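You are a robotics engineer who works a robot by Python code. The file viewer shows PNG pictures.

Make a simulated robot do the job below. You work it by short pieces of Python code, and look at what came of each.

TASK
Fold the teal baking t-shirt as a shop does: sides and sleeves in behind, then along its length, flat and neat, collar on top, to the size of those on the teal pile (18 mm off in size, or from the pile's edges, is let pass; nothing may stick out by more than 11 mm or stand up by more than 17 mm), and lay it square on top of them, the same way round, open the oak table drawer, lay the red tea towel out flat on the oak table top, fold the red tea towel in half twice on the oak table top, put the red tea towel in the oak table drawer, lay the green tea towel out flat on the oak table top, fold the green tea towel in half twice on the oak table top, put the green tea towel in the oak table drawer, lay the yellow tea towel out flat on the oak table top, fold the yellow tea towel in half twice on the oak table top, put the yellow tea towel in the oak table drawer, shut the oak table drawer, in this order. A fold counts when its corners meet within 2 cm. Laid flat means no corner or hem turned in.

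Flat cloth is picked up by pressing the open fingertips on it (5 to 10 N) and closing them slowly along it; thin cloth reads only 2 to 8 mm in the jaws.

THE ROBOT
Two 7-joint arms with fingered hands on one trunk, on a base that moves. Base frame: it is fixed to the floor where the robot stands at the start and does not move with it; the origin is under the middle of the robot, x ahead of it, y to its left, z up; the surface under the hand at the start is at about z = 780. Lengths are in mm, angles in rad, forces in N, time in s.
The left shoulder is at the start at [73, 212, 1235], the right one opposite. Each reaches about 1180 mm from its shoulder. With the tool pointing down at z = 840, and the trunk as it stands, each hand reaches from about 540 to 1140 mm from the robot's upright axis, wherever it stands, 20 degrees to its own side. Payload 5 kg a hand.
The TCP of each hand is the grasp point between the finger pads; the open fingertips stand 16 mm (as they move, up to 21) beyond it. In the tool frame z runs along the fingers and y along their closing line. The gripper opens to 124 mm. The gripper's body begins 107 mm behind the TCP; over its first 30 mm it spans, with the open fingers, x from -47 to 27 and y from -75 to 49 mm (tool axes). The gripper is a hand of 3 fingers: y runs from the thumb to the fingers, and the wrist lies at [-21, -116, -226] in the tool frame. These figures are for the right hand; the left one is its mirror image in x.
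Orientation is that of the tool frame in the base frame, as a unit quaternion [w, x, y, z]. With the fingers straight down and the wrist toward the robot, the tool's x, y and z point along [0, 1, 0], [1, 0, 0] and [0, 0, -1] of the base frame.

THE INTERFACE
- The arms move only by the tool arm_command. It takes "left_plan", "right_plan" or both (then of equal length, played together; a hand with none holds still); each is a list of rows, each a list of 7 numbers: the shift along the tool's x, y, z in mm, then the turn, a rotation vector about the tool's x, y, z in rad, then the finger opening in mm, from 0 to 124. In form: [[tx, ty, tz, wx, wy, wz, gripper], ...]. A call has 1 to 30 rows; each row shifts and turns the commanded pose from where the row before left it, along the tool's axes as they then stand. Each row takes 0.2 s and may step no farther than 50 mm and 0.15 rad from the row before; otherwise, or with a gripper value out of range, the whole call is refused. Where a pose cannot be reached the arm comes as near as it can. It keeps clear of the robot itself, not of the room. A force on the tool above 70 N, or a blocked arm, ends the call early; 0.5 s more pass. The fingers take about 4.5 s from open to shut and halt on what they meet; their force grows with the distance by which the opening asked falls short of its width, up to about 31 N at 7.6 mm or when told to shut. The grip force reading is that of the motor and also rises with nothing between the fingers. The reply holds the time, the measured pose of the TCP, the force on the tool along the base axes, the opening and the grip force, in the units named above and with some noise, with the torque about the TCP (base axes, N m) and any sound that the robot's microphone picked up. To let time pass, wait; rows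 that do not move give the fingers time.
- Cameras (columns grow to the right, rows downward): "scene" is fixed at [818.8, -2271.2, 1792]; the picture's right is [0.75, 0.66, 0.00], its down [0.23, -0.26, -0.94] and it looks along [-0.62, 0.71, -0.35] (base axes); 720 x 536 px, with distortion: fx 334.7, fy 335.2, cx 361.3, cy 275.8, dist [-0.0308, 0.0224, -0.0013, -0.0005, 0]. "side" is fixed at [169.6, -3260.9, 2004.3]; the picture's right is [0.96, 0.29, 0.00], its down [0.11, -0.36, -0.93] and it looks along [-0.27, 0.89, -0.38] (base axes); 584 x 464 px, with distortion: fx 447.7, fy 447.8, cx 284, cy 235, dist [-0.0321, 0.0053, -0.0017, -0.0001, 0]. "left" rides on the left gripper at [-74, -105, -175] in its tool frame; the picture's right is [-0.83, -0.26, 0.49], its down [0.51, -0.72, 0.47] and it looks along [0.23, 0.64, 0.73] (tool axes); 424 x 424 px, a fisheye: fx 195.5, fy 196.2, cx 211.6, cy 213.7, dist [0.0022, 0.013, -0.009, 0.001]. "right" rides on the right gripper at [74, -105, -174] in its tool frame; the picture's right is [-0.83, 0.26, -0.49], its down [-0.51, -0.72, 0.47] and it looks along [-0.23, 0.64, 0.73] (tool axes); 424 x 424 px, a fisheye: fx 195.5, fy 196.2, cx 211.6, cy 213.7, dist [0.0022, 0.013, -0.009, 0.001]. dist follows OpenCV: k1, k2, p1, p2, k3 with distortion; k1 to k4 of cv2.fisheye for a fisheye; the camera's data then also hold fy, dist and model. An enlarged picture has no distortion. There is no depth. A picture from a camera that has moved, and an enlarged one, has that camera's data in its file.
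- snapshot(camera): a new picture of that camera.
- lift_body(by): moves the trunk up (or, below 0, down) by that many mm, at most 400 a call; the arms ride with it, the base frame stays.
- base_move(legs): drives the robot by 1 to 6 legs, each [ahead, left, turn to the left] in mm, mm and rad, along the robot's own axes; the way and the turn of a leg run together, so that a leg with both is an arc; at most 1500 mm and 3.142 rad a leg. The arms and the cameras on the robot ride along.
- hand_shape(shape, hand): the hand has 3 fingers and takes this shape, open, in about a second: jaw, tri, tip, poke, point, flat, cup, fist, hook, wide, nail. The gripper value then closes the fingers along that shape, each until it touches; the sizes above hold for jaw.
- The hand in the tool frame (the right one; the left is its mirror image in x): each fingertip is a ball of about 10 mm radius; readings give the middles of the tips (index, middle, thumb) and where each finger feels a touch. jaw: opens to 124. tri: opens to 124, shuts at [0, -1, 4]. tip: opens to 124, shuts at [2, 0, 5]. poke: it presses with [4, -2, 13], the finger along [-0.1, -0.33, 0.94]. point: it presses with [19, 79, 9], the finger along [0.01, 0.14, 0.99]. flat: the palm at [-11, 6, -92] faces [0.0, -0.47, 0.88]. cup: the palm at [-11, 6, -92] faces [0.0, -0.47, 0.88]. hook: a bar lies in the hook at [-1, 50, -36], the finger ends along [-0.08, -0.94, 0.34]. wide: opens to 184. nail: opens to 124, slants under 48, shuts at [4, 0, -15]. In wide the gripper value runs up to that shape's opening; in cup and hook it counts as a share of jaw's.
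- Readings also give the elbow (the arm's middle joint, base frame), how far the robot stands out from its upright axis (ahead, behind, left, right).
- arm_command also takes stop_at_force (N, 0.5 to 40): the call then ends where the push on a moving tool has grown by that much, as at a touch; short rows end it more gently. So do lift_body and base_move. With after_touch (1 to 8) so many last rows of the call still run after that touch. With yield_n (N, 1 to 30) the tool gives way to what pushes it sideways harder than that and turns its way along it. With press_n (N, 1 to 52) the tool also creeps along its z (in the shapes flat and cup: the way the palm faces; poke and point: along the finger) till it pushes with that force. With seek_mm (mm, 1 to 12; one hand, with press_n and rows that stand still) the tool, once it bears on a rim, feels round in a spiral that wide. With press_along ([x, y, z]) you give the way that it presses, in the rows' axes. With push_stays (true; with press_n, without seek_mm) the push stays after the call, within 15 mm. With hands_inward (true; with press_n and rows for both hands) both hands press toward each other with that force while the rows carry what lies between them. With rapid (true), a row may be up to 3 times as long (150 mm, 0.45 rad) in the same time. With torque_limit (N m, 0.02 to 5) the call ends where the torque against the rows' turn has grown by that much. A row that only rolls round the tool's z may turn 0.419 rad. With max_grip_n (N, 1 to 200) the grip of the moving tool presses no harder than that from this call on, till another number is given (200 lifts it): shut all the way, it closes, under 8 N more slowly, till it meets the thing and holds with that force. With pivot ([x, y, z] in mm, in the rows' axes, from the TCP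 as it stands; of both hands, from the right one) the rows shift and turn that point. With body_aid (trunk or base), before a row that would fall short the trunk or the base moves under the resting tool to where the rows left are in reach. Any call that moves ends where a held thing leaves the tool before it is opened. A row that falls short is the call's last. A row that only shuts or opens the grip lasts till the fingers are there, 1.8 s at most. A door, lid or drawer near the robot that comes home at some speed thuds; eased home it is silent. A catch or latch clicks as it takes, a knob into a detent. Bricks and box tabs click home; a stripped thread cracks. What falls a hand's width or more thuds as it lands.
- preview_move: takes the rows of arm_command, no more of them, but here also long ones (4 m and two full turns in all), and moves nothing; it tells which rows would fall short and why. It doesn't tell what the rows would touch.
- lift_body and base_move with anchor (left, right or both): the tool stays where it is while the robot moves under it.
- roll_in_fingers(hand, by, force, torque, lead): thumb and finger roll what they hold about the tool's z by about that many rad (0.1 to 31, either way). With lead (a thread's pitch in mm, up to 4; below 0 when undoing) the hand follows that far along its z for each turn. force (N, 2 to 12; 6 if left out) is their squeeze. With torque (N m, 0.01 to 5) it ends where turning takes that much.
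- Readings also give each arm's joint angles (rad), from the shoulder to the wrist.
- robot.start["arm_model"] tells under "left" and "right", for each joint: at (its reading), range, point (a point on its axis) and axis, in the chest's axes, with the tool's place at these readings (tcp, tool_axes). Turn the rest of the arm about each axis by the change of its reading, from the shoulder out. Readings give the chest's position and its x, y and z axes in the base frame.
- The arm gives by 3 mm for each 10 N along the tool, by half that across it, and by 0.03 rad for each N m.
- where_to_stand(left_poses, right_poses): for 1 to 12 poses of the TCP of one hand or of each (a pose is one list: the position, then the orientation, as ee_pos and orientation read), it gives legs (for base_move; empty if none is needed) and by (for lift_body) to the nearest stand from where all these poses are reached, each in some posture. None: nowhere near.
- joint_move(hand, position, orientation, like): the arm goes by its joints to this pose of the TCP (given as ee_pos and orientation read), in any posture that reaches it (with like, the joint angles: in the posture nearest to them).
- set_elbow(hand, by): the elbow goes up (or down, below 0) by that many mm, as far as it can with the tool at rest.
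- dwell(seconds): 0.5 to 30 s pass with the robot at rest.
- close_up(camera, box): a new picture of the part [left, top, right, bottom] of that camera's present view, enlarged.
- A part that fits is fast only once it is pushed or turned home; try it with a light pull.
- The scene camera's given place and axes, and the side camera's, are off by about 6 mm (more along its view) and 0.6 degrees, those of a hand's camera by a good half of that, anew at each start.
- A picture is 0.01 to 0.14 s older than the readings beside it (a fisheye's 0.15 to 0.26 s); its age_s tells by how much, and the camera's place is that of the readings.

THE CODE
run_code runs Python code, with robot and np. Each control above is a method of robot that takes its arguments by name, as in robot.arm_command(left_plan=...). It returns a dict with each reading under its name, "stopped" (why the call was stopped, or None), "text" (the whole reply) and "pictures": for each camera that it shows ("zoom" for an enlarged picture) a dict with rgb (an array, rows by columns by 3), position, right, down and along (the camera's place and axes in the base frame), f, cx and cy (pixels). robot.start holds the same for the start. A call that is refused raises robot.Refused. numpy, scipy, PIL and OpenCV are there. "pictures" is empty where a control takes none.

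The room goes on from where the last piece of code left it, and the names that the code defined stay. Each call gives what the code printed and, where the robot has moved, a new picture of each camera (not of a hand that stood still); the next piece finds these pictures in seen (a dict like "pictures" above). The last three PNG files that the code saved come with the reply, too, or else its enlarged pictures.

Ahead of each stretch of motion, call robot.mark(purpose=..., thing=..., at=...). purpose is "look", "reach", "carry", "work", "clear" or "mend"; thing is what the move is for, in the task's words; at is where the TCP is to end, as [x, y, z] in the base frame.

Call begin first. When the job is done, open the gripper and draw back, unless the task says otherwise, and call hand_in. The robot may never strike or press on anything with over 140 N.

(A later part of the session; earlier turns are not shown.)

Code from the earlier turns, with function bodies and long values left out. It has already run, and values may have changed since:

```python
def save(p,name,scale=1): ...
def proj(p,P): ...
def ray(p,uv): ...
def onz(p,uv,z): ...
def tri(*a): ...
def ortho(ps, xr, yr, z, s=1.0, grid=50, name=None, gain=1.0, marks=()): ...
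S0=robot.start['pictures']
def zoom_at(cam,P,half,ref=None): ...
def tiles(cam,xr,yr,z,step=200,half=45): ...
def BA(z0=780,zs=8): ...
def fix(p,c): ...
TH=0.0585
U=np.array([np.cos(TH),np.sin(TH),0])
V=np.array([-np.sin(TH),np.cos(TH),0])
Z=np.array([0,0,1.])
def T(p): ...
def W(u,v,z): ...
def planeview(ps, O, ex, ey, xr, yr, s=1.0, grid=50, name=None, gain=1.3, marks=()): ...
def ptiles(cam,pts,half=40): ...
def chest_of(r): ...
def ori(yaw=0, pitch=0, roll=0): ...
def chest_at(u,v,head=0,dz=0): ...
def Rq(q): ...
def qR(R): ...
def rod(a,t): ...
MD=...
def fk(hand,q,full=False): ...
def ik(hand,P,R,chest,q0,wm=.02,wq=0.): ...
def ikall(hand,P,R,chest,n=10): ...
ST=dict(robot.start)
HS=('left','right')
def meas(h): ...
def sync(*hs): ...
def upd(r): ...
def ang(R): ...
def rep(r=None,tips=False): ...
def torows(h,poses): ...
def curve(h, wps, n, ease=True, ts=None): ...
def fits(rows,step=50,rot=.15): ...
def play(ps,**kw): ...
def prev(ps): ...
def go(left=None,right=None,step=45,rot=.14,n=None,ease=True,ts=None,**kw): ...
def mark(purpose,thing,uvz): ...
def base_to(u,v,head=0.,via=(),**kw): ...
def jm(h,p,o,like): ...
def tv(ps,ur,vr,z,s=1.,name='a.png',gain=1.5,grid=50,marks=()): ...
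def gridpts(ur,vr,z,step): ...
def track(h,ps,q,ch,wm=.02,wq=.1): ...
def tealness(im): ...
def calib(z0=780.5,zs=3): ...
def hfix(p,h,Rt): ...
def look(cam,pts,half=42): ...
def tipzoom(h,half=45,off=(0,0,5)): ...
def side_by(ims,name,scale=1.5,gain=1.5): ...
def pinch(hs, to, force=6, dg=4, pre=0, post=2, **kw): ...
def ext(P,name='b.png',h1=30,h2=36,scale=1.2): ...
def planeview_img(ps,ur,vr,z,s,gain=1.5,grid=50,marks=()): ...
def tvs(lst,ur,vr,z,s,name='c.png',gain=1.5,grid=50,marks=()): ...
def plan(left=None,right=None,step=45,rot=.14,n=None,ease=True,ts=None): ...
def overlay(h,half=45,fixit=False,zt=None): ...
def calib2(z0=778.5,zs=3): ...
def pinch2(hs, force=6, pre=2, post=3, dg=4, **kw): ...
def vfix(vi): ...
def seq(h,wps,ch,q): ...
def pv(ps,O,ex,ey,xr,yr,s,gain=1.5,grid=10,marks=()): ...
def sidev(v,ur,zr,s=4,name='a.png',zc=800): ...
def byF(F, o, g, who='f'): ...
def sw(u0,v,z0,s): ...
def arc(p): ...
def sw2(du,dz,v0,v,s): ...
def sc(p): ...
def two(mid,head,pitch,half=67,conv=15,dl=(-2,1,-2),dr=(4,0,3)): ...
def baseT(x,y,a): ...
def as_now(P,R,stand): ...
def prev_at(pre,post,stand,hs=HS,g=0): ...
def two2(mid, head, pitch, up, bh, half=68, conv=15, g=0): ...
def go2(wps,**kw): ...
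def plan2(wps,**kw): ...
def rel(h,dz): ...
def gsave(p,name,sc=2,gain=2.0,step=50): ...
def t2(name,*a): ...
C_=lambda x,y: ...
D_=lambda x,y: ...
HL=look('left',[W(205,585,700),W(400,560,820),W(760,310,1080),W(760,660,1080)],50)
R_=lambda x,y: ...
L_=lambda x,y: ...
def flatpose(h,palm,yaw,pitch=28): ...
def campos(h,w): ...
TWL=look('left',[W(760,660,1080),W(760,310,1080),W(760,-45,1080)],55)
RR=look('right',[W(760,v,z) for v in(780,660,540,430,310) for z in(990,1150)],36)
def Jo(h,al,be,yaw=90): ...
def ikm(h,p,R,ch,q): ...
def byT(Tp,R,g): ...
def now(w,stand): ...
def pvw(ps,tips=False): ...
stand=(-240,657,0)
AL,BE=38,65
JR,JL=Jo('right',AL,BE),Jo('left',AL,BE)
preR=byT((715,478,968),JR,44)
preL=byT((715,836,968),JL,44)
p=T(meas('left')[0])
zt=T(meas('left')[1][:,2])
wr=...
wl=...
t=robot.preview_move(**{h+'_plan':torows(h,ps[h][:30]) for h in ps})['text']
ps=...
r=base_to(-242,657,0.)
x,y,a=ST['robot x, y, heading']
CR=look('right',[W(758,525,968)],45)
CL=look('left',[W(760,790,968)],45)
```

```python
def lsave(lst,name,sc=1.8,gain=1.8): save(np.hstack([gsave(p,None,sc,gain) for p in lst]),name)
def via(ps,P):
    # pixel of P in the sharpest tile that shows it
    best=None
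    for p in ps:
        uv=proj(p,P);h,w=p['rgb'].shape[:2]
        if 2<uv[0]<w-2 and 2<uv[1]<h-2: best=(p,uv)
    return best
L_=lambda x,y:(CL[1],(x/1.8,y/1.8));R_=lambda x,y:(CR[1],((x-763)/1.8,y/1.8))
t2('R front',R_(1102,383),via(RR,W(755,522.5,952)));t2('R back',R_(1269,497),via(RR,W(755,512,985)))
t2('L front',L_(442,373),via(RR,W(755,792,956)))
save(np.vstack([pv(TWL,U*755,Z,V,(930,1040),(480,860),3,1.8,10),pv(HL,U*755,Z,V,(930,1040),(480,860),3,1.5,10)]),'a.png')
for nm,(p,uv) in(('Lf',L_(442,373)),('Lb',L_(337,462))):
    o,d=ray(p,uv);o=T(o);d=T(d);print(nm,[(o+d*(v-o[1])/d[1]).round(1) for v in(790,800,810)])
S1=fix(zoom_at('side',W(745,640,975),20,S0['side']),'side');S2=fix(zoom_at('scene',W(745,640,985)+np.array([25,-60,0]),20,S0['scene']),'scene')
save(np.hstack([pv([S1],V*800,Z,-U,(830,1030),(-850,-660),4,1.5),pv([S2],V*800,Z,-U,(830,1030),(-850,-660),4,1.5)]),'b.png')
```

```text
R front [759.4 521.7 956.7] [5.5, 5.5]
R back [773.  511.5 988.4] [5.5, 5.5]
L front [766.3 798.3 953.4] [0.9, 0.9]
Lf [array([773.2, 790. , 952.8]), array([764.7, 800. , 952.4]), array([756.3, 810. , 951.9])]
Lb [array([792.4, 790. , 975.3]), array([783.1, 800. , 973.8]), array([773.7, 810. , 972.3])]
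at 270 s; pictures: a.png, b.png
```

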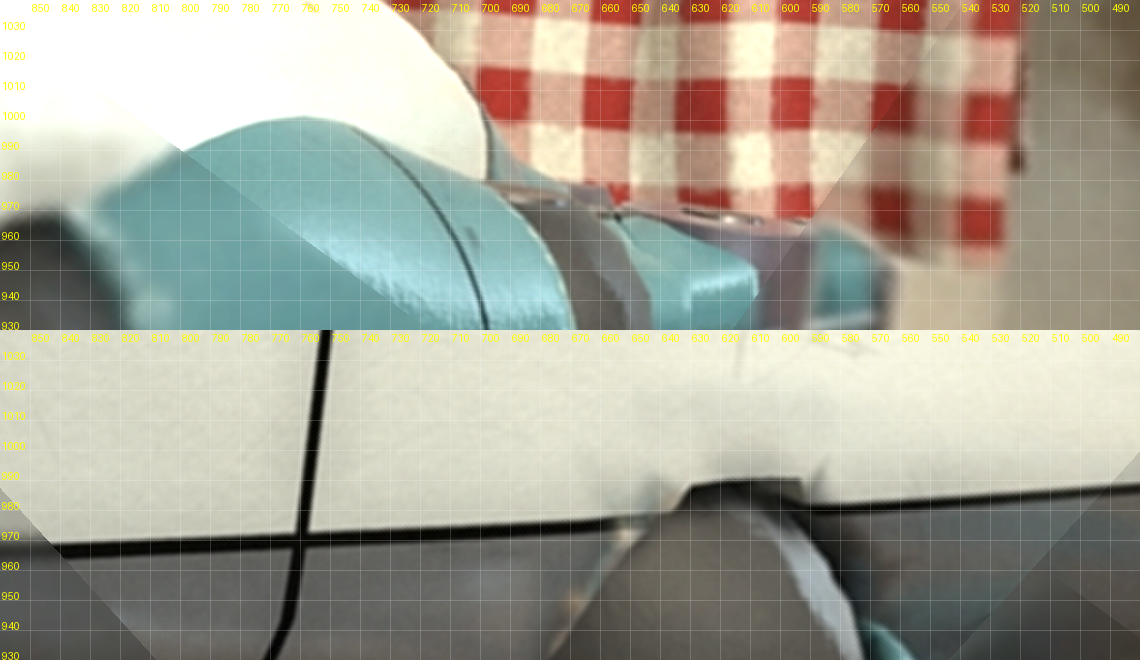

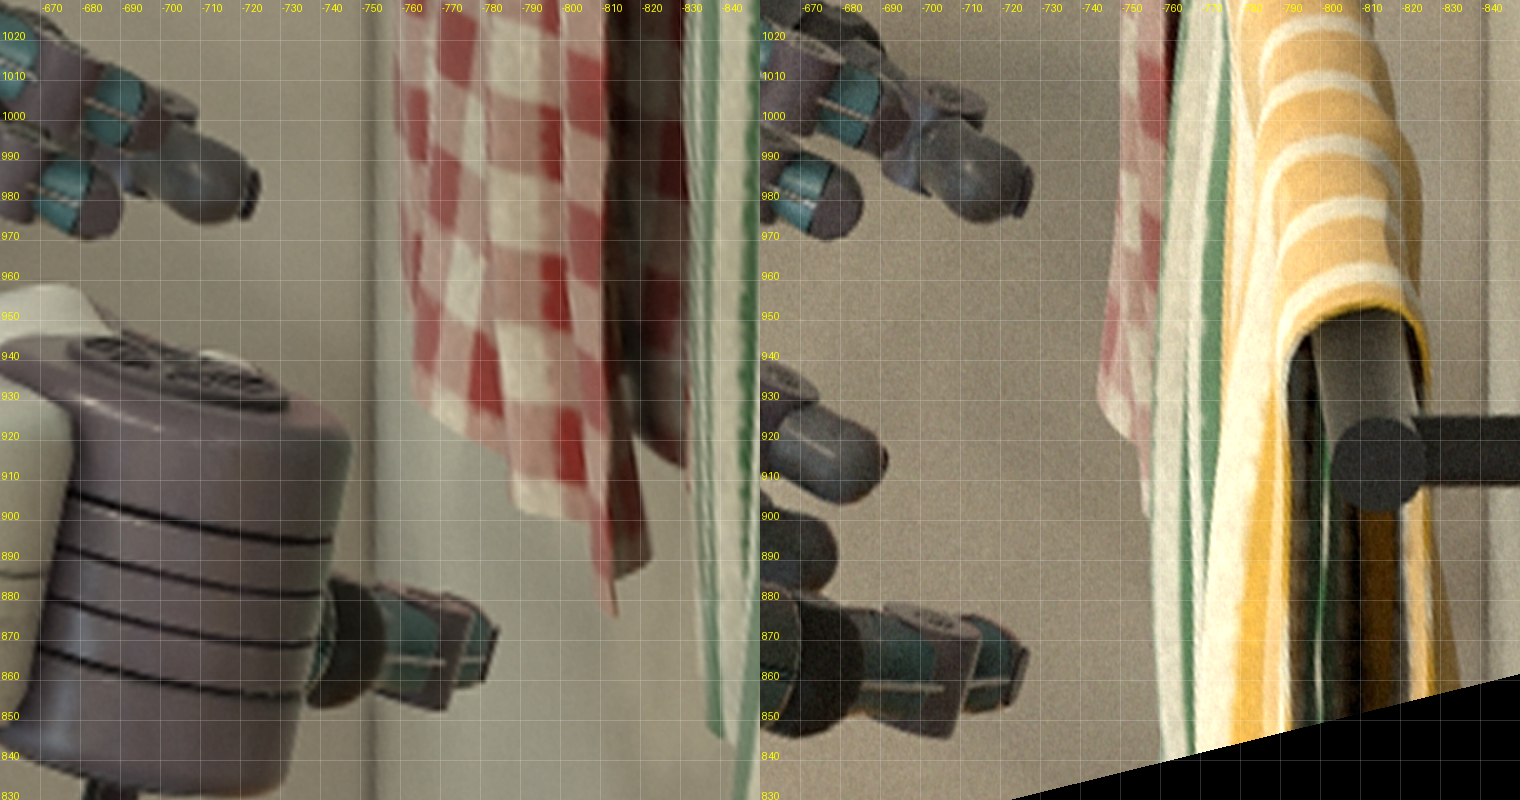

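```python
sync()
def railgrip(h,C,R,dz1,dz2=14):
    s=1 if h=='right' else -1;C=np.array(C,float)
    return [byT(C+[10,-26*s,dz1],R,44),byT(C+[22,-4*s,dz1],R,44),byT(C+[21,13*s,dz1],R,44)],[byT(C+[6,14*s,dz2],R,22),byT(C+[4,14*s,dz2],R,0)]
aR,bR=railgrip('right',(759,522,961.5),JR,14);aL,bL=railgrip('left',(764,799,952),JL,9)
ps=plan(left=aL+bL,right=aR+bR,step=20);pvw(ps)
def pair(u,vc,z,al,be,half=124,yaw=90,g=0): return dict(left=((u-3,vc+half+3,z-5),Jo('left',al,be,yaw),g),right=((u+2,vc-half-2,z+4),Jo('right',al,be,yaw),g))
off=[pair(660,660,1010,38,62),pair(560,660,1150,36,35),pair(480,660,1300,34,10),pair(430,660,1400,32,0)]
ps=plan(left=aL+bL+[w['left'] for w in off],right=aR+bR+[w['right'] for w in off]);pvw(ps)
```

```text
9 rows: every row is in reach
21 rows: left hand would fall short: row 9, 10, 11, 12, 13, 14, 15, 16, 17, 18, 19, 20 (row 9: joint 3, 7 at its end (1 is at the shoulder); short by 23.0 mm and 0.087 rad; another posture of the arm reaches the last pose; with body_aid the robot looks for a place from which the rows are in reach)
at 270 s; pictures: scene, side
```

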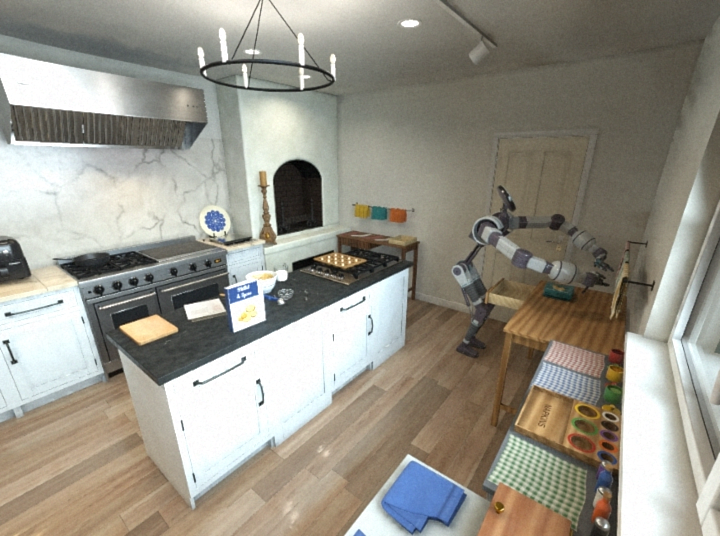

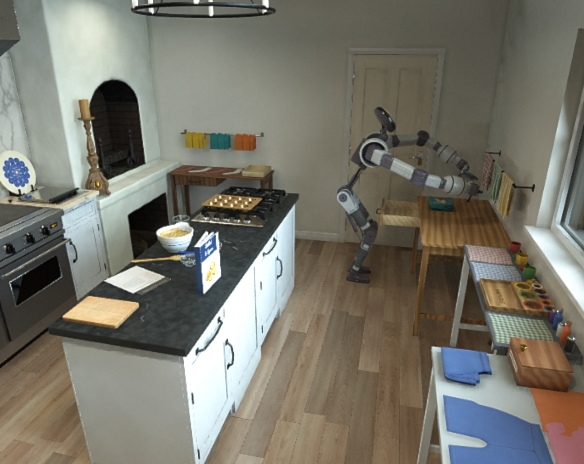

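```python
def pvs(ps):
    n=len(next(iter(ps.values())));idx=np.unique(np.round(np.linspace(0,n-1,min(n,30))).astype(int))
    t=robot.preview_move(**{h+'_plan':torows(h,[ps[h][i] for i in idx]) for h in ps})['text']
    return f"{n}: "+' / '.join(l[:170] for l in t.split('\n') if 'fingertips' not in l)
Vs={'a':[pair(690,660,985,36,45),pair(620,660,1030,32,15,yaw=80),pair(530,660,1170,35,0,yaw=65),pair(440,660,1400,45,0,yaw=60)],
'b':[pair(690,660,985,36,45),pair(620,660,1030,36,15,yaw=65),pair(530,660,1170,45,0,yaw=45),pair(440,660,1400,55,0,yaw=45)],
'c':[pair(690,660,985,36,45),pair(620,660,1030,30,15),pair(530,660,1170,30,0),pair(440,660,1400,30,0)],
'd':[pair(690,660,985,40,45),pair(620,660,1030,45,15),pair(530,660,1170,55,0),pair(440,660,1400,60,0)],
'e':[pair(690,660,985,40,45,yaw=80),pair(620,660,1030,45,15,yaw=70),pair(530,660,1170,55,0,yaw=70),pair(440,660,1400,65,0,yaw=70)]}
for k,off in Vs.items():
    ps=plan(left=aL+bL+[w['left'] for w in off],right=aR+bR+[w['right'] for w in off]);print(k,pvs(ps))
    q=ST['left_joint angles']
    for i,(P,R,g) in enumerate(ps['left']):
        s=ikm('left',T(P),R,chest_of(ST),q);q=s[0]
        if i%5==4 or i==len(ps['left'])-1: print('   ',T(P).round(),q.round(2),round(s[1]),round(s[4],2),T(s[3][3]).round(-1))
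```

```text
a 23: left hand would fall short: row 4, 5, 6, 7, 8, 9, 10, 11 (row 4: joint 3, 7 at its end (1 is at the shoulder); short by 6.0 mm and 0.017 rad; another posture of the arm r
    [739. 783. 972.] [ 2.21  0.45 -2.56  1.   -2.19 -1.09  2.99] 6 0.01 [ 270. 1060. 1280.]
    [ 640.  787. 1005.] [ 2.45  0.67 -2.56  1.61 -1.88 -0.63  2.99] 19 0.01 [ 200. 1160. 1360.]
    [ 542.  787. 1136.] [ 2.    1.01 -1.46  1.72 -0.73  0.59  2.17] 0 0.79 [ 110. 1260. 1220.]
    [ 462.  787. 1316.] [ 2.31  1.15 -1.51  1.94 -0.82  0.5   2.61] 0 0.39 [  50. 1290. 1300.]
    [ 437.  787. 1395.] [ 2.4   1.16 -1.47  1.96 -0.88  0.51  2.77] 0 0.23 [  40. 1300. 1320.]
b 25: left hand would fall short: row 5, 6, 7, 9, 11, 13 (row 5: joint 3, 7 at its end (1 is at the shoulder); short by 15.0 mm and 0.122 rad; another posture of the arm reache
    [744. 783. 971.] [ 2.2   0.44 -2.56  0.96 -2.2  -1.11  2.99] 5 0.01 [ 270. 1060. 1270.]
    [652. 788. 996.] [ 2.4   0.65 -2.56  1.54 -1.88 -0.73  2.99] 13 0.01 [ 210. 1150. 1340.]
    [ 579.  787. 1074.] [ 2.22  1.01 -1.96  1.86 -1.58 -0.1   2.99] 7 0.01 [ 110. 1260. 1270.]
    [ 488.  787. 1249.] [ 1.45  1.03 -0.66  2.11  1.22 -0.57  0.25] 0 0.4 [  70. 1270. 1110.]
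    [ 437.  787. 1395.] [ 1.61  1.   -0.52  2.16  1.26 -0.71  0.38] 0 0.35 [  90. 1270. 1150.]
c 23: left hand would fall short: row 4, 5, 6, 7, 8, 9, 10, 11, 12, 14, 16, 22 (row 4: joint 3, 7 at its end (1 is at the shoulder); short by 11.0 mm and 0.035 rad; another pos
    [740. 783. 972.] [ 2.21  0.45 -2.56  0.99 -2.2  -1.09  2.99] 6 0.01 [ 270. 1060. 1270.]
    [ 639.  787. 1006.] [ 2.46  0.67 -2.56  1.61 -1.96 -0.62  2.99] 23 0.01 [ 200. 1150. 1360.]
    [ 540.  787. 1139.] [ 1.95  0.85 -1.33  1.44 -0.64  1.1   1.94] 0 0.9 [ 170. 1210. 1210.]
    [ 461.  787. 1316.] [ 2.17  0.92 -1.28  1.58 -0.6   1.16  2.25] 0 0.75 [ 140. 1230. 1290.]
    [ 437.  787. 1395.] [ 2.27  0.9  -1.25  1.55 -0.59  1.22  2.35] 0 0.65 [ 140. 1230. 1320.]
d 23: left hand would fall short: row 4, 5, 6, 7, 8, 9, 10, 11, 12, 15 (row 4: joint 3, 7 at its end (1 is at the shoulder); short by 11.0 mm and 0.035 rad; another posture of 
    [741. 783. 972.] [ 2.19  0.44 -2.56  0.96 -2.19 -1.13  2.99] 6 0.01 [ 270. 1060. 1270.]
    [ 639.  787. 1006.] [ 2.38  0.66 -2.56  1.52 -1.99 -0.88  2.99] 26 0.01 [ 210. 1150. 1330.]
    [ 540.  787. 1140.] [ 2.65  0.88 -2.56  1.97 -1.61 -0.67  2.99] 41 0.01 [ 110. 1230. 1390.]
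    [ 461.  787. 1317.] [ 1.92  1.   -1.17  1.64 -0.15  0.95  1.86] 0 0.88 [ 120. 1260. 1210.]
    [ 437.  787. 1395.] [ 2.01  1.01 -1.15  1.66 -0.13  0.92  1.96] 0 0.85 [ 110. 1260. 1240.]
e 23: left hand would fall short: row 4, 5, 7, 8, 9, 10, 11, 12, 15 (row 4: joint 3, 7 at its end (1 is at the shoulder); short by 6.0 mm and 0.017 rad; another posture of the 
    [742. 783. 972.] [ 2.18  0.44 -2.56  0.96 -2.14 -1.14  2.99] 5 0.01 [ 270. 1060. 1260.]
    [ 642.  787. 1004.] [ 2.38  0.67 -2.56  1.55 -1.8  -0.85  2.99] 15 0.01 [ 210. 1160. 1330.]
    [ 543.  787. 1135.] [ 1.95  1.11 -1.56  1.98 -1.57 -0.04  2.99] 21 0.01 [  70. 1290. 1210.]
    [ 462.  787. 1315.] [ 1.91  1.15 -1.22  1.9  -0.1   0.48  1.79] 0 0.61 [  50. 1300. 1220.]
    [ 437.  787. 1395.] [ 2.02  1.17 -1.21  1.93 -0.08  0.44  1.88] 0 0.58 [  50. 1300. 1240.]
at 270 s; pictures: scene, side
```

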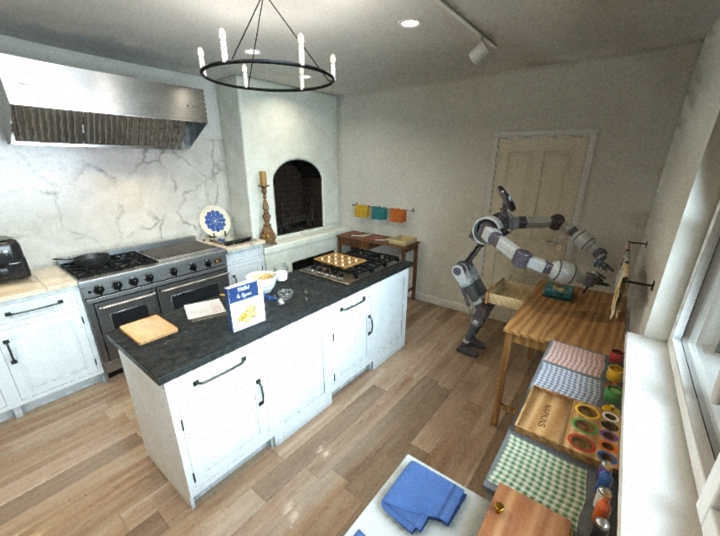

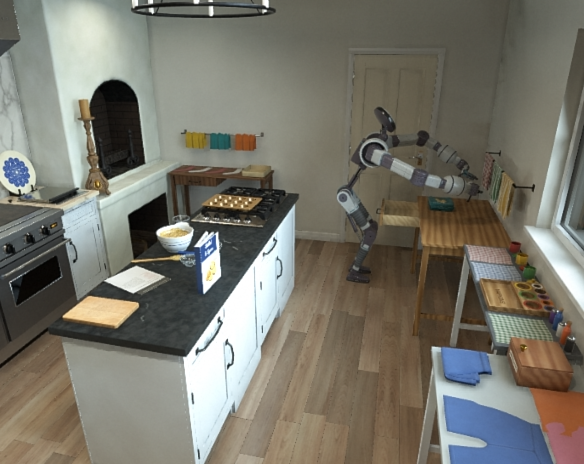

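```python
ch=chest_of(ST);q0=np.array(ST['left_joint angles'])
qr=np.array(ST['right_joint angles'])
def sweep(h,qa,qb,n=9):
    for s in np.linspace(0,1,n):
        q=qa+(qb-qa)*s;p,R,pts,ax=fk(h,q,True);P=ch[0]+ch[1]@p;Rw=ch[1]@R
        print('  ',T(P).round(),'cam',T(P+Rw@np.array([-74,-105,-175.])).round(),'elb',T(ch[0]+ch[1]@pts[3]).round(-1))
s=ikm('left',preL[0],JL,ch,qr);print(s[0].round(2),s[1]);q1=s[0]
sweep('left',q0,q1)
s=ikm('left',(560,800,1030),Jo('left',38,45),ch,qr);print(s[0].round(2),s[1]);q2=s[0]
sweep('left',q0,q2)
```

```text
[ 1.57  0.7  -1.1   1.11 -0.49  1.    0.45] 0.0020034173062005276
   [692. 805. 980.] cam [596. 996. 944.] elb [ 230. 1140. 1260.]
   [ 771.  818. 1010.] cam [630. 969. 942.] elb [ 230. 1140. 1230.]
   [ 823.  857. 1011.] cam [648. 963. 939.] elb [ 230. 1140. 1210.]
   [845. 895. 983.] cam [646. 967. 934.] elb [ 220. 1140. 1180.]
   [840. 913. 941.] cam [631. 974. 930.] elb [ 220. 1140. 1160.]
   [814. 904. 904.] cam [613. 981. 930.] elb [ 210. 1140. 1140.]
   [777. 873. 891.] cam [598. 989. 933.] elb [ 200. 1150. 1110.]
   [736. 836. 915.] cam [594. 998. 937.] elb [ 190. 1150. 1090.]
   [695. 814. 977.] cam [ 597. 1004.  941.] elb [ 180. 1160. 1070.]
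[ 1.56  0.94 -1.11  1.58 -0.58  0.84  1.02] 0.0005030715551411855
   [692. 805. 980.] cam [596. 996. 944.] elb [ 230. 1140. 1260.]
   [ 744.  810. 1001.] cam [605. 963. 935.] elb [ 220. 1150. 1230.]
   [777. 837. 999.] cam [603. 948. 931.] elb [ 210. 1160. 1210.]
   [786. 863. 978.] cam [589. 942. 931.] elb [ 200. 1170. 1180.]
   [770. 874. 950.] cam [564. 942. 937.] elb [ 180. 1190. 1160.]
   [734. 867. 931.] cam [533. 947. 952.] elb [ 170. 1200. 1140.]
   [684. 845. 935.] cam [503. 957. 974.] elb [ 150. 1210. 1130.]
   [625. 818. 968.] cam [ 476.  973. 1001.] elb [ 130. 1230. 1120.]
   [ 560.  800. 1030.] cam [ 456.  990. 1029.] elb [ 110. 1240. 1100.]
at 270 s; pictures: none, as the robot has not moved
```

```python
pb=(560,815,1010);Rb=Jo('left',38,50)
print(pvs(plan(left=[(pb,Rb,44)])))
q=q0
for P,R,g in plan(left=[(pb,Rb,44)])['left']: q=ikm('left',T(P),R,ch,q)[0]
qb=q;print(qb.round(2))
pt=(640,822,990);qt=ikm('left',pt,JL,ch,qr)[0];print(qt.round(2))
sweep('left',qb,qt)
```

```text
4: left hand would fall short: row 4 (row 4: joint 3, 7 at its end (1 is at the shoulder); short by 33.0 mm and 0.087 rad; another posture of the arm reaches the last pose; 
[ 2.46  0.8  -2.56  1.61 -2.36 -0.87  2.99]
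[ 1.51  0.83 -1.08  1.34 -0.5   0.91  0.5 ]
   [ 559.  813. 1007.] cam [450. 999. 987.] elb [ 160. 1200. 1350.]
   [ 639.  805. 1019.] cam [495. 962. 979.] elb [ 170. 1200. 1310.]
   [ 696.  817. 1015.] cam [524. 943. 974.] elb [ 180. 1200. 1280.]
   [727. 834. 994.] cam [538. 939. 970.] elb [ 180. 1200. 1240.]
   [733. 845. 964.] cam [540. 943. 967.] elb [ 180. 1200. 1200.]
   [721. 843. 938.] cam [536. 954. 966.] elb [ 180. 1200. 1170.]
   [697. 831. 929.] cam [534. 971. 964.] elb [ 170. 1200. 1130.]
   [668. 819. 946.] cam [536. 991. 960.] elb [ 150. 1200. 1100.]
   [640. 822. 990.] cam [ 542. 1012.  954.] elb [ 140. 1200. 1070.]
at 270 s; pictures: scene, side
```

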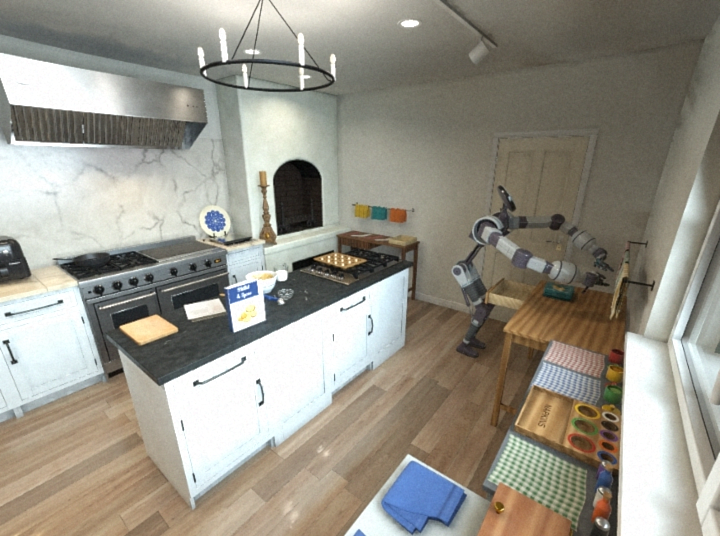

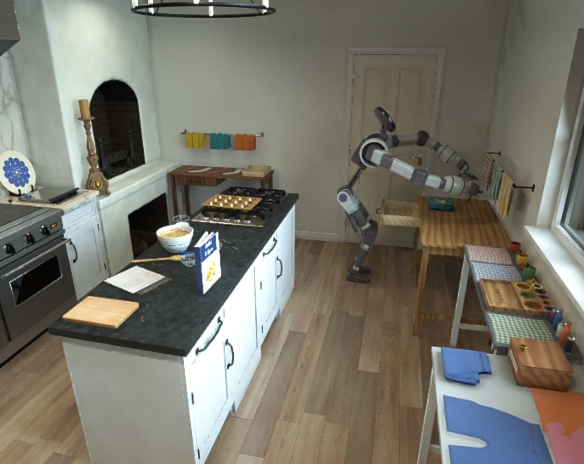

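```python
pb=(575,805,985);Rb=Jo('left',39,42,60)
s=pvs(plan(left=[(pb,Rb,44)]));print(s)
q=q0
for P,R,g in plan(left=[(pb,Rb,44)])['left']: q=ikm('left',T(P),R,ch,q)[0]
pt=(630,822,995);qt=ikm('left',pt,JL,ch,qr)[0]
sweep('left',q,qt)
if 'every' in s:
    mark('mend','red tea towel',pt)
    r=go(left=[(pb,Rb,44)]);rep(r)
    try:
        r=upd(robot.joint_move(hand='left',position=[float(x) for x in W(*pt)],orientation=qR(JL),like=[float(x) for x in qt]));sync('left');rep(r)
    except robot.Refused as e: print('refused',e)
```

```text
7: every row is in reach
   [575. 805. 985.] cam [409. 934. 930.] elb [ 130. 1250. 1210.]
   [634. 830. 976.] cam [448. 931. 930.] elb [ 130. 1240. 1200.]
   [672. 855. 959.] cam [473. 938. 930.] elb [ 130. 1240. 1180.]
   [690. 871. 939.] cam [487. 949. 933.] elb [ 140. 1230. 1160.]
   [692. 875. 923.] cam [493. 962. 938.] elb [ 140. 1230. 1140.]
   [683. 867. 915.] cam [498. 976. 945.] elb [ 140. 1220. 1130.]
   [668. 851. 923.] cam [505. 991. 951.] elb [ 140. 1220. 1110.]
   [650. 832. 949.] cam [ 516. 1003.  956.] elb [ 130. 1210. 1090.]
   [630. 822. 995.] cam [ 532. 1012.  959.] elb [ 130. 1210. 1070.]
left [574.9 804.7 984.8] [-101.    46.8   57.4] open 43.4 gf 0.0 F [0.6 0.3 0.4] q [ 2.05  0.96 -2.09  1.69 -2.05 -0.71  2.88] dcmd [-0.1 -0.3 -0.2]
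right [691.4 498.7 976.8] [125.2  15.1 -69.8] open 44.6 gf 0.0 F [ 0.4 -0.5  0.1] q [ 1.78  0.75 -1.53  1.12 -0.1   0.96  0.24] dcmd [ 0.3 -0.3 -0.5]
t: 271.7 | left joints allow a turn about the tool's z of: [1.222, -4.014] | trunk travel left (down, up): [-430.0, 134.0] | robot x, y, heading: [-279.1, 648.7, 0.056] | stands out: [970.0, 260.0, 680.0, 590.0] | chest position: [-226.8, 649.8, 1244.9] | stops so far: 1
left [630.5 821.5 994.9] [-125.2   15.1   69.7] open 43.4 gf 0.0 F [0.7 0.1 0.6] q [ 1.48  0.84 -1.04  1.38 -0.53  0.9   0.53] dcmd [0. 0. 0.]
right [691.4 498.7 976.9] [125.2  15.1 -69.8] open 44.6 gf 0.0 F [ 0.4 -0.5  0.2] q [ 1.78  0.75 -1.53  1.11 -0.1   0.96  0.24] dcmd [ 0.3 -0.3 -0.4]
t: 276.2 | trunk travel left (down, up): [-430.0, 134.0] | robot x, y, heading: [-279.1, 648.7, 0.056] | stands out: [970.0, 260.0, 640.0, 590.0] | chest position: [-226.8, 649.8, 1245.1] | stops so far: 1
at 276 s; pictures: scene, left, side
```

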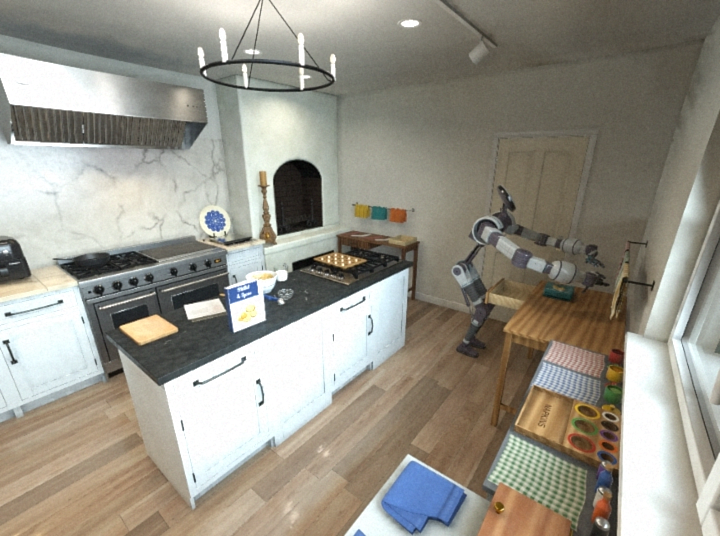

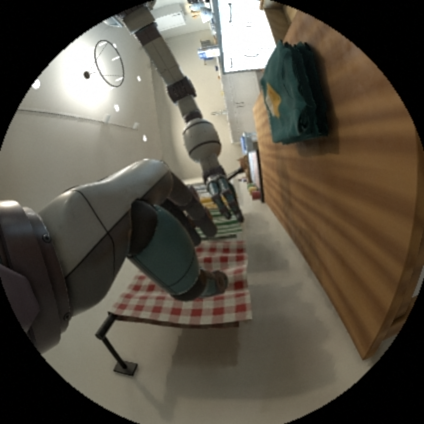

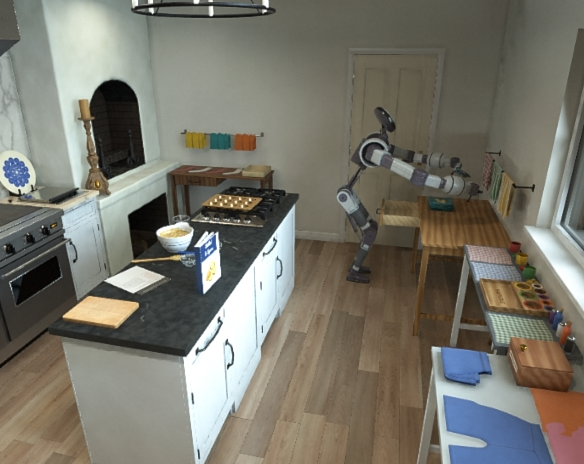

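```python
CL2=look('left',[W(764,799,965)],30)
gsave(CL2[1],'a.png',2,1.5)
for k,off in Vs.items():
    ps=plan(left=aL+bL+[w['left'] for w in off],right=aR+bR+[w['right'] for w in off]);print(k,pvs(ps))
print(proj(CL2[1],W(764,799,952))*2,proj(CL2[1],W(780,803,973))*2)
```

```text
a 25: every row is in reach
b 26: every row is in reach
c 25: every row is in reach
d 25: every row is in reach
e 25: every row is in reach
[465.45574918 350.6267527 ] [331.45919595 466.58279993]
at 276 s; pictures: scene, side, a.png
```

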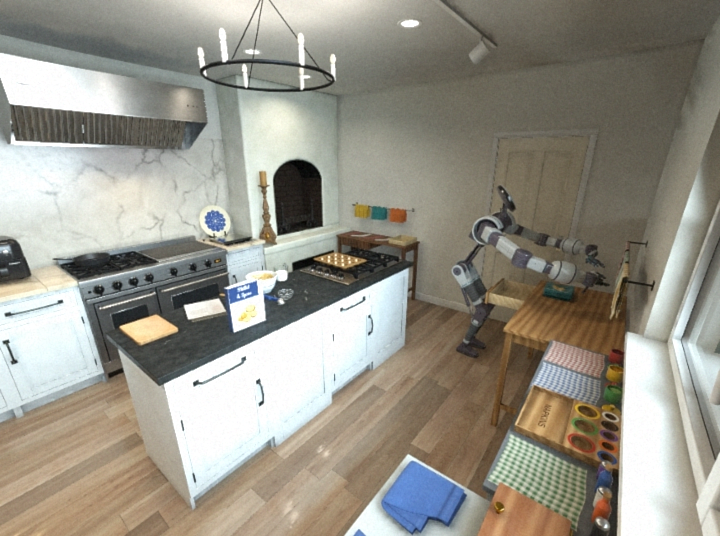

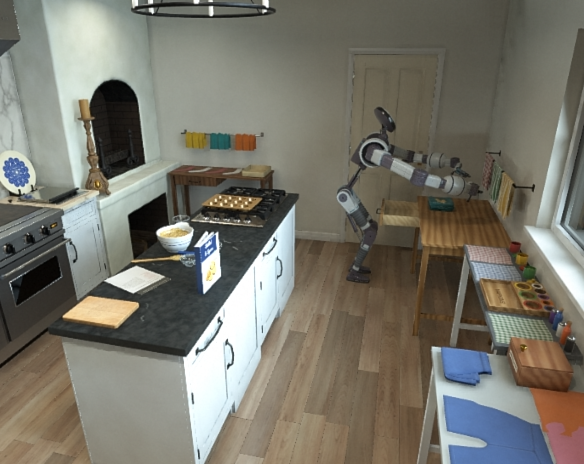

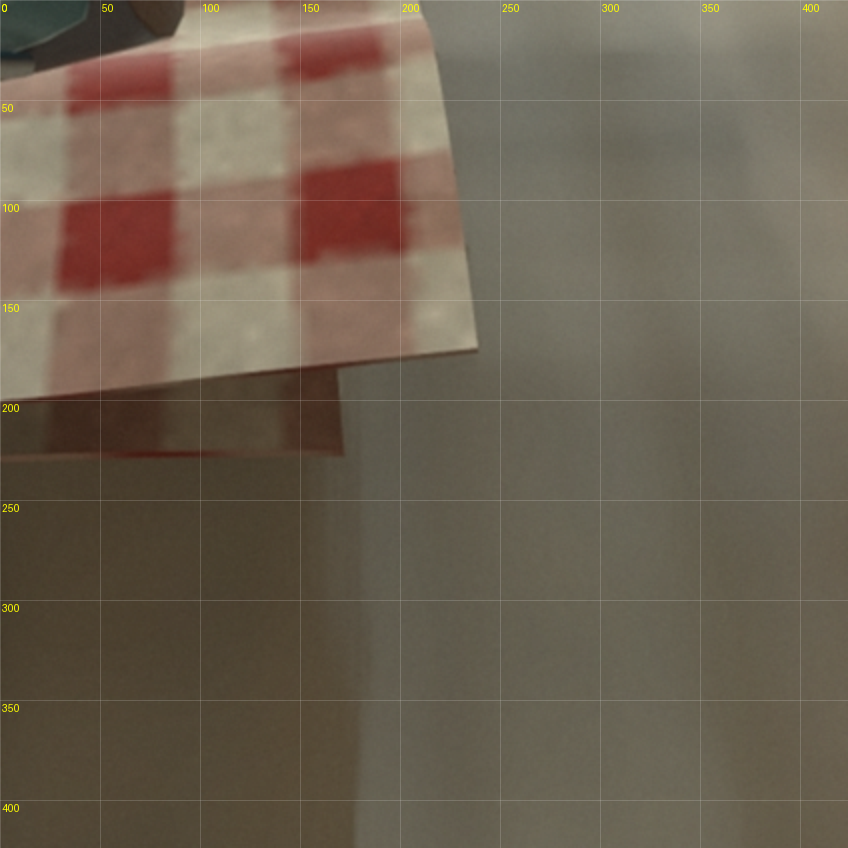

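```python
aR,bR=railgrip('right',(759,522,961.5),JR,14);aL,bL=railgrip('left',(764,799,950),JL,9)
mark('reach','red tea towel',aR[-1][0])
r=go(left=aL,right=aR,ts=[0,5,7,9],n=12);rep(r,True)
side_by([tipzoom('left',60,(0,-15,5)),tipzoom('right',60,(0,-15,5))],'a.png',1.6,1.8)
S1=fix(zoom_at('side',W(755,640,975),20,S0['side']),'side');side_by([S1],'b.png',1.5,1.4)
```

```text
left [764.9 763.3 968.5] [-125.2   15.1   69.7] open 43.4 gf 0.0 F [ 0.7 -0.   0.2] q [ 1.64  0.47 -1.06  0.77 -0.58  1.11  0.42] dcmd [-0.3 -0.4  0.3]
    tips [[-8.7, 30.5, 5.6], [15.3, 30.9, 4.6], [-0.5, -32.6, 2.8]] [[748.3, 735.8, 966.7], [757.5, 736.1, 988.9], [784.9, 787.3, 958.6]]
right [760.3 556.3 984.3] [125.2  15.1 -69.8] open 44.6 gf 0.1 F [ 0.3 -0.5  0.2] q [ 1.81  0.53 -1.51  0.82 -0.12  1.03  0.27] dcmd [ 0.1 -1.  -0.4]
    tips [[7.8, 32.0, 5.2], [-14.3, 31.2, 4.1], [0.1, -33.1, 2.7]] [[743.0, 584.8, 983.8], [752.0, 583.4, 1004.0], [780.6, 531.8, 974.7]]
t: 278.9 | left joints allow a turn about the tool's z of: [3.142, -5.934] | right joints allow a turn about the tool's z of: [5.934, -3.142] | trunk travel left (down, up): [-430.0, 134.0] | robot x, y, heading: [-279.1, 648.7, 0.056] | stands out: [1050.0, 260.0, 480.0, 500.0] | chest position: [-227.0, 649.8, 1245.1] | stops so far: 1
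at 280 s; pictures: scene, right, left, side, a.png, b.png
```

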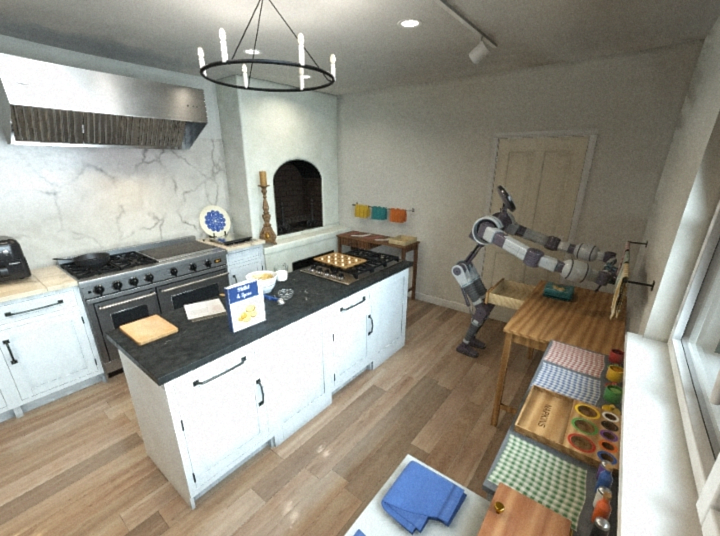

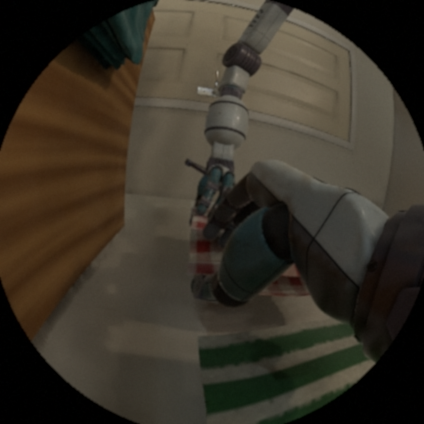

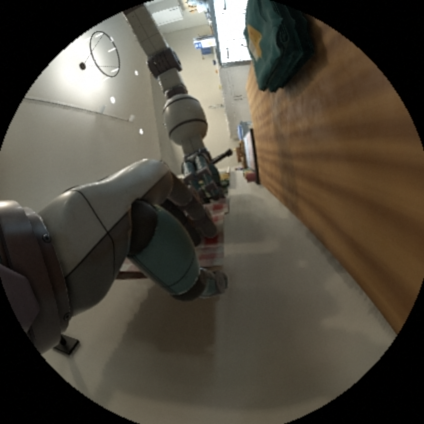

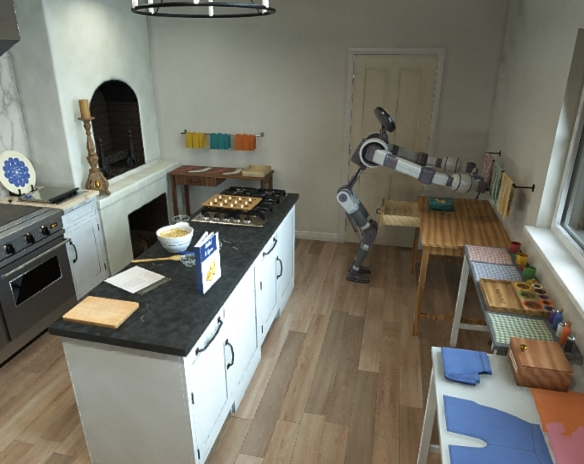

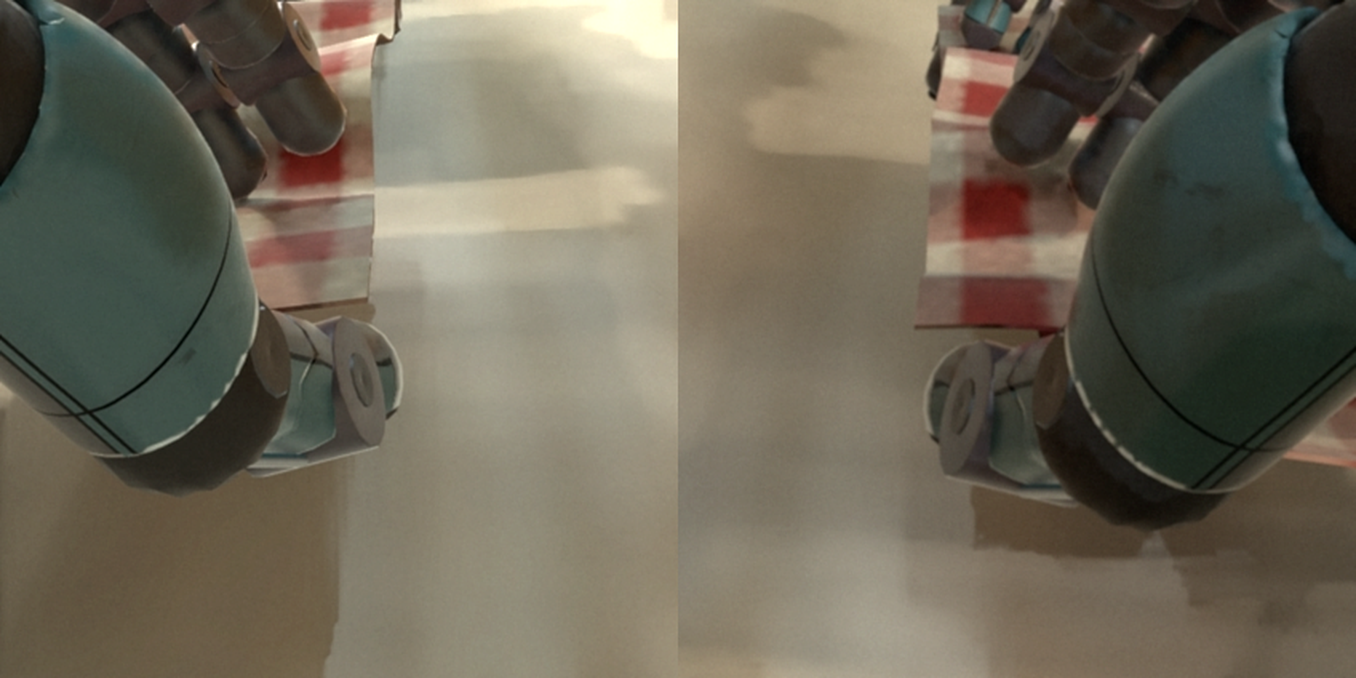

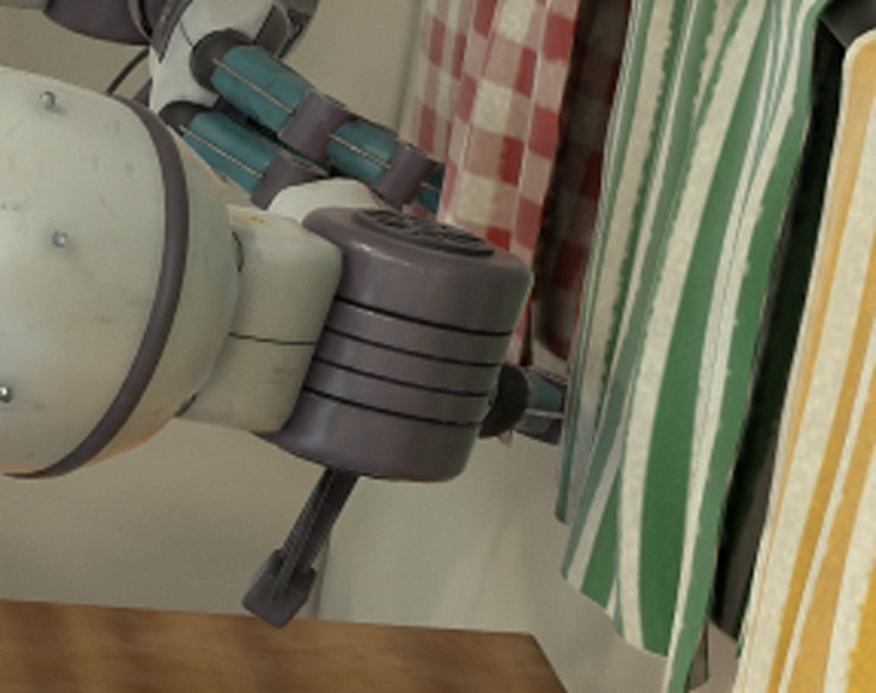

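```python
aL,bL=railgrip('left',(764,798,952),JL,9,15)
aR,bR=railgrip('right',(759,524,961.5),JR,14,15)
mark('reach','red tea towel',bR[-1][0])
r=go(left=bL+[(None,None,0)],right=bR+[(None,None,0)],ts=[0,4,8,10],n=10,ease=False,max_grip_n=16);rep(r,True)
side_by([tipzoom('left',50,(0,0,5)),tipzoom('right',50,(0,0,5))],'a.png',1.6,1.8)
```

```text
left [760.1 778.9 971.5] [-125.2   15.1   69.7] open 9.9 gf 16.0 F [ 0.8 -0.3  1.8] q [ 1.63  0.49 -1.05  0.79 -0.57  1.12  0.42] dcmd [-0.3 -0.2  1. ]
    tips [[-8.3, 13.7, 3.7], [15.3, 12.9, 4.3], [-2.0, -8.1, 0.7]] [[751.6, 765.8, 966.3], [762.5, 766.1, 987.3], [764.3, 784.9, 967.3]]
right [755.2 542.9 979.8] [125.2  15.1 -69.8] open 0.0 gf 12.8 F [0.3 0.1 0.2] q [ 1.8   0.55 -1.51  0.83 -0.13  1.04  0.26] dcmd [-0.2 -0.1 -0.2]
    tips [[8.7, 6.6, 6.0], [-16.2, 4.3, 6.6], [-0.1, -12.0, 4.3]] [[752.2, 551.8, 971.6], [764.4, 550.3, 993.4], [765.0, 536.0, 975.3]]
t: 282.0 | left_mean force: [0.88, -0.22, 1.54] | right_mean force: [0.32, -0.09, 0.22] | left joints allow a turn about the tool's z of: [2.967, -5.934] | right joints allow a turn about the tool's z of: [6.109, -3.142] | trunk travel left (down, up): [-430.0, 134.0] | robot x, y, heading: [-279.1, 648.8, 0.056] | stands out: [1030.0, 260.0, 500.0, 510.0] | chest position: [-227.1, 649.8, 1245.2] | stops so far: 1
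at 282 s; pictures: scene, right, left, side, a.png
```

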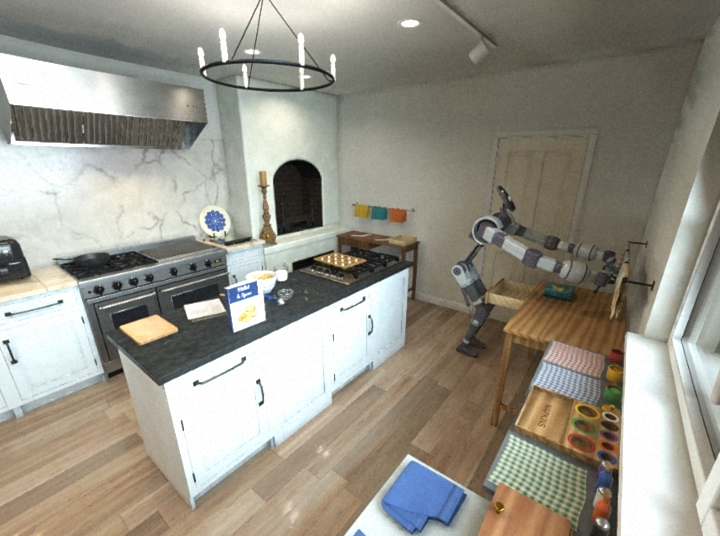

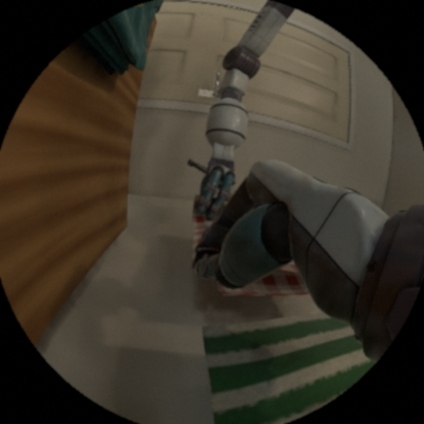

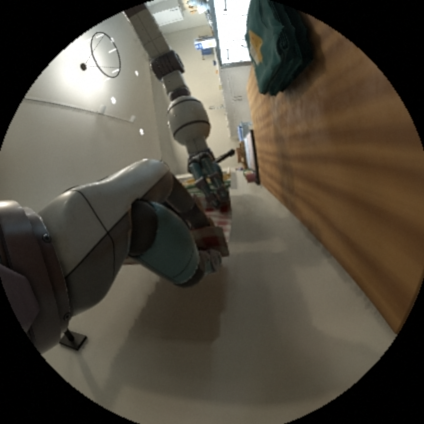

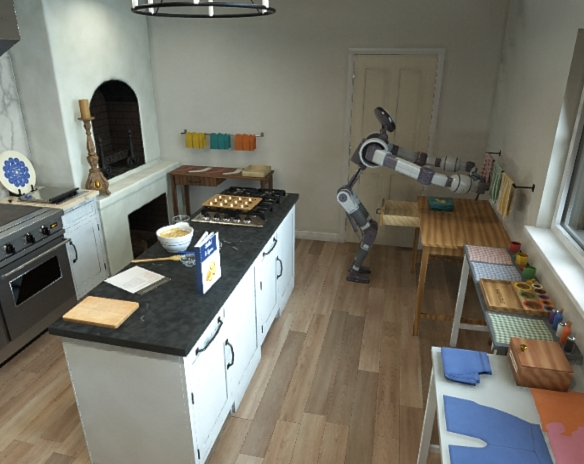

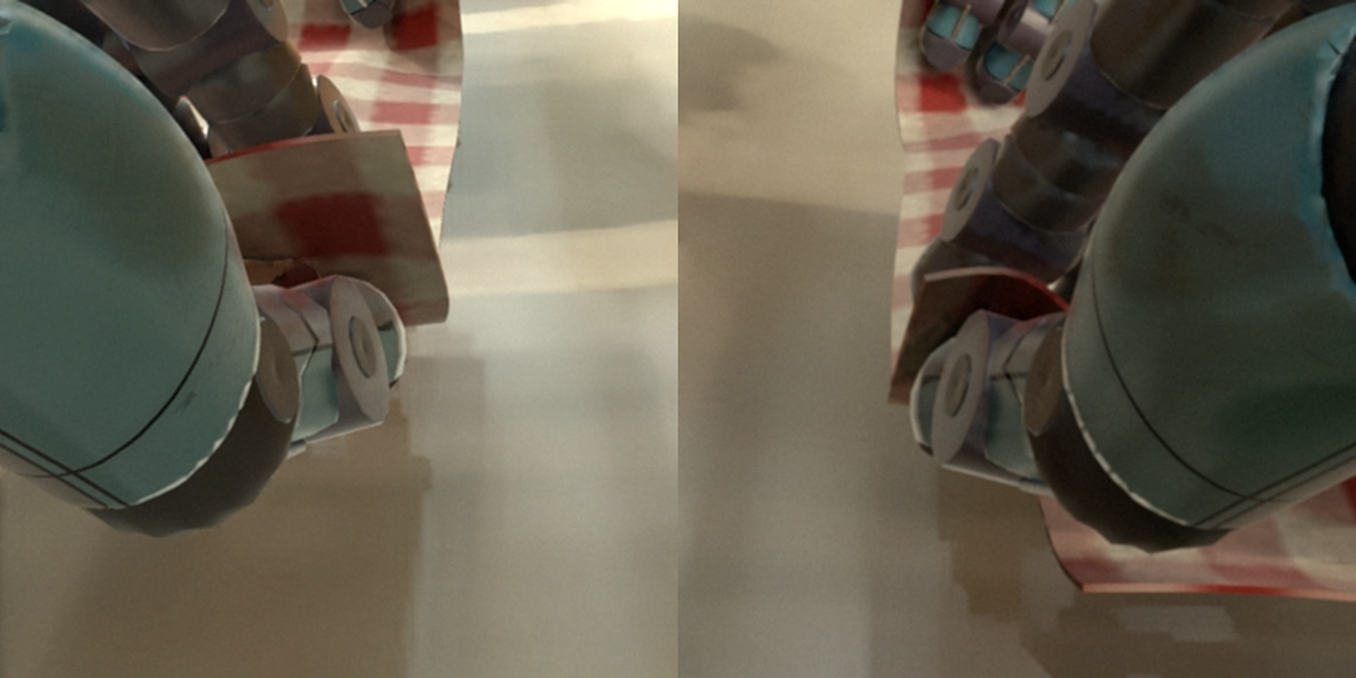

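```python
a=zoom_at('left',W(772,795,1080),70);b=tipzoom('left',22,(8,-8,0));c=zoom_at('right',W(760,780,970),25)
side_by([a,b,c],'a.png',1.3,2.2)
```

```text
at 283 s; pictures: a.png
```

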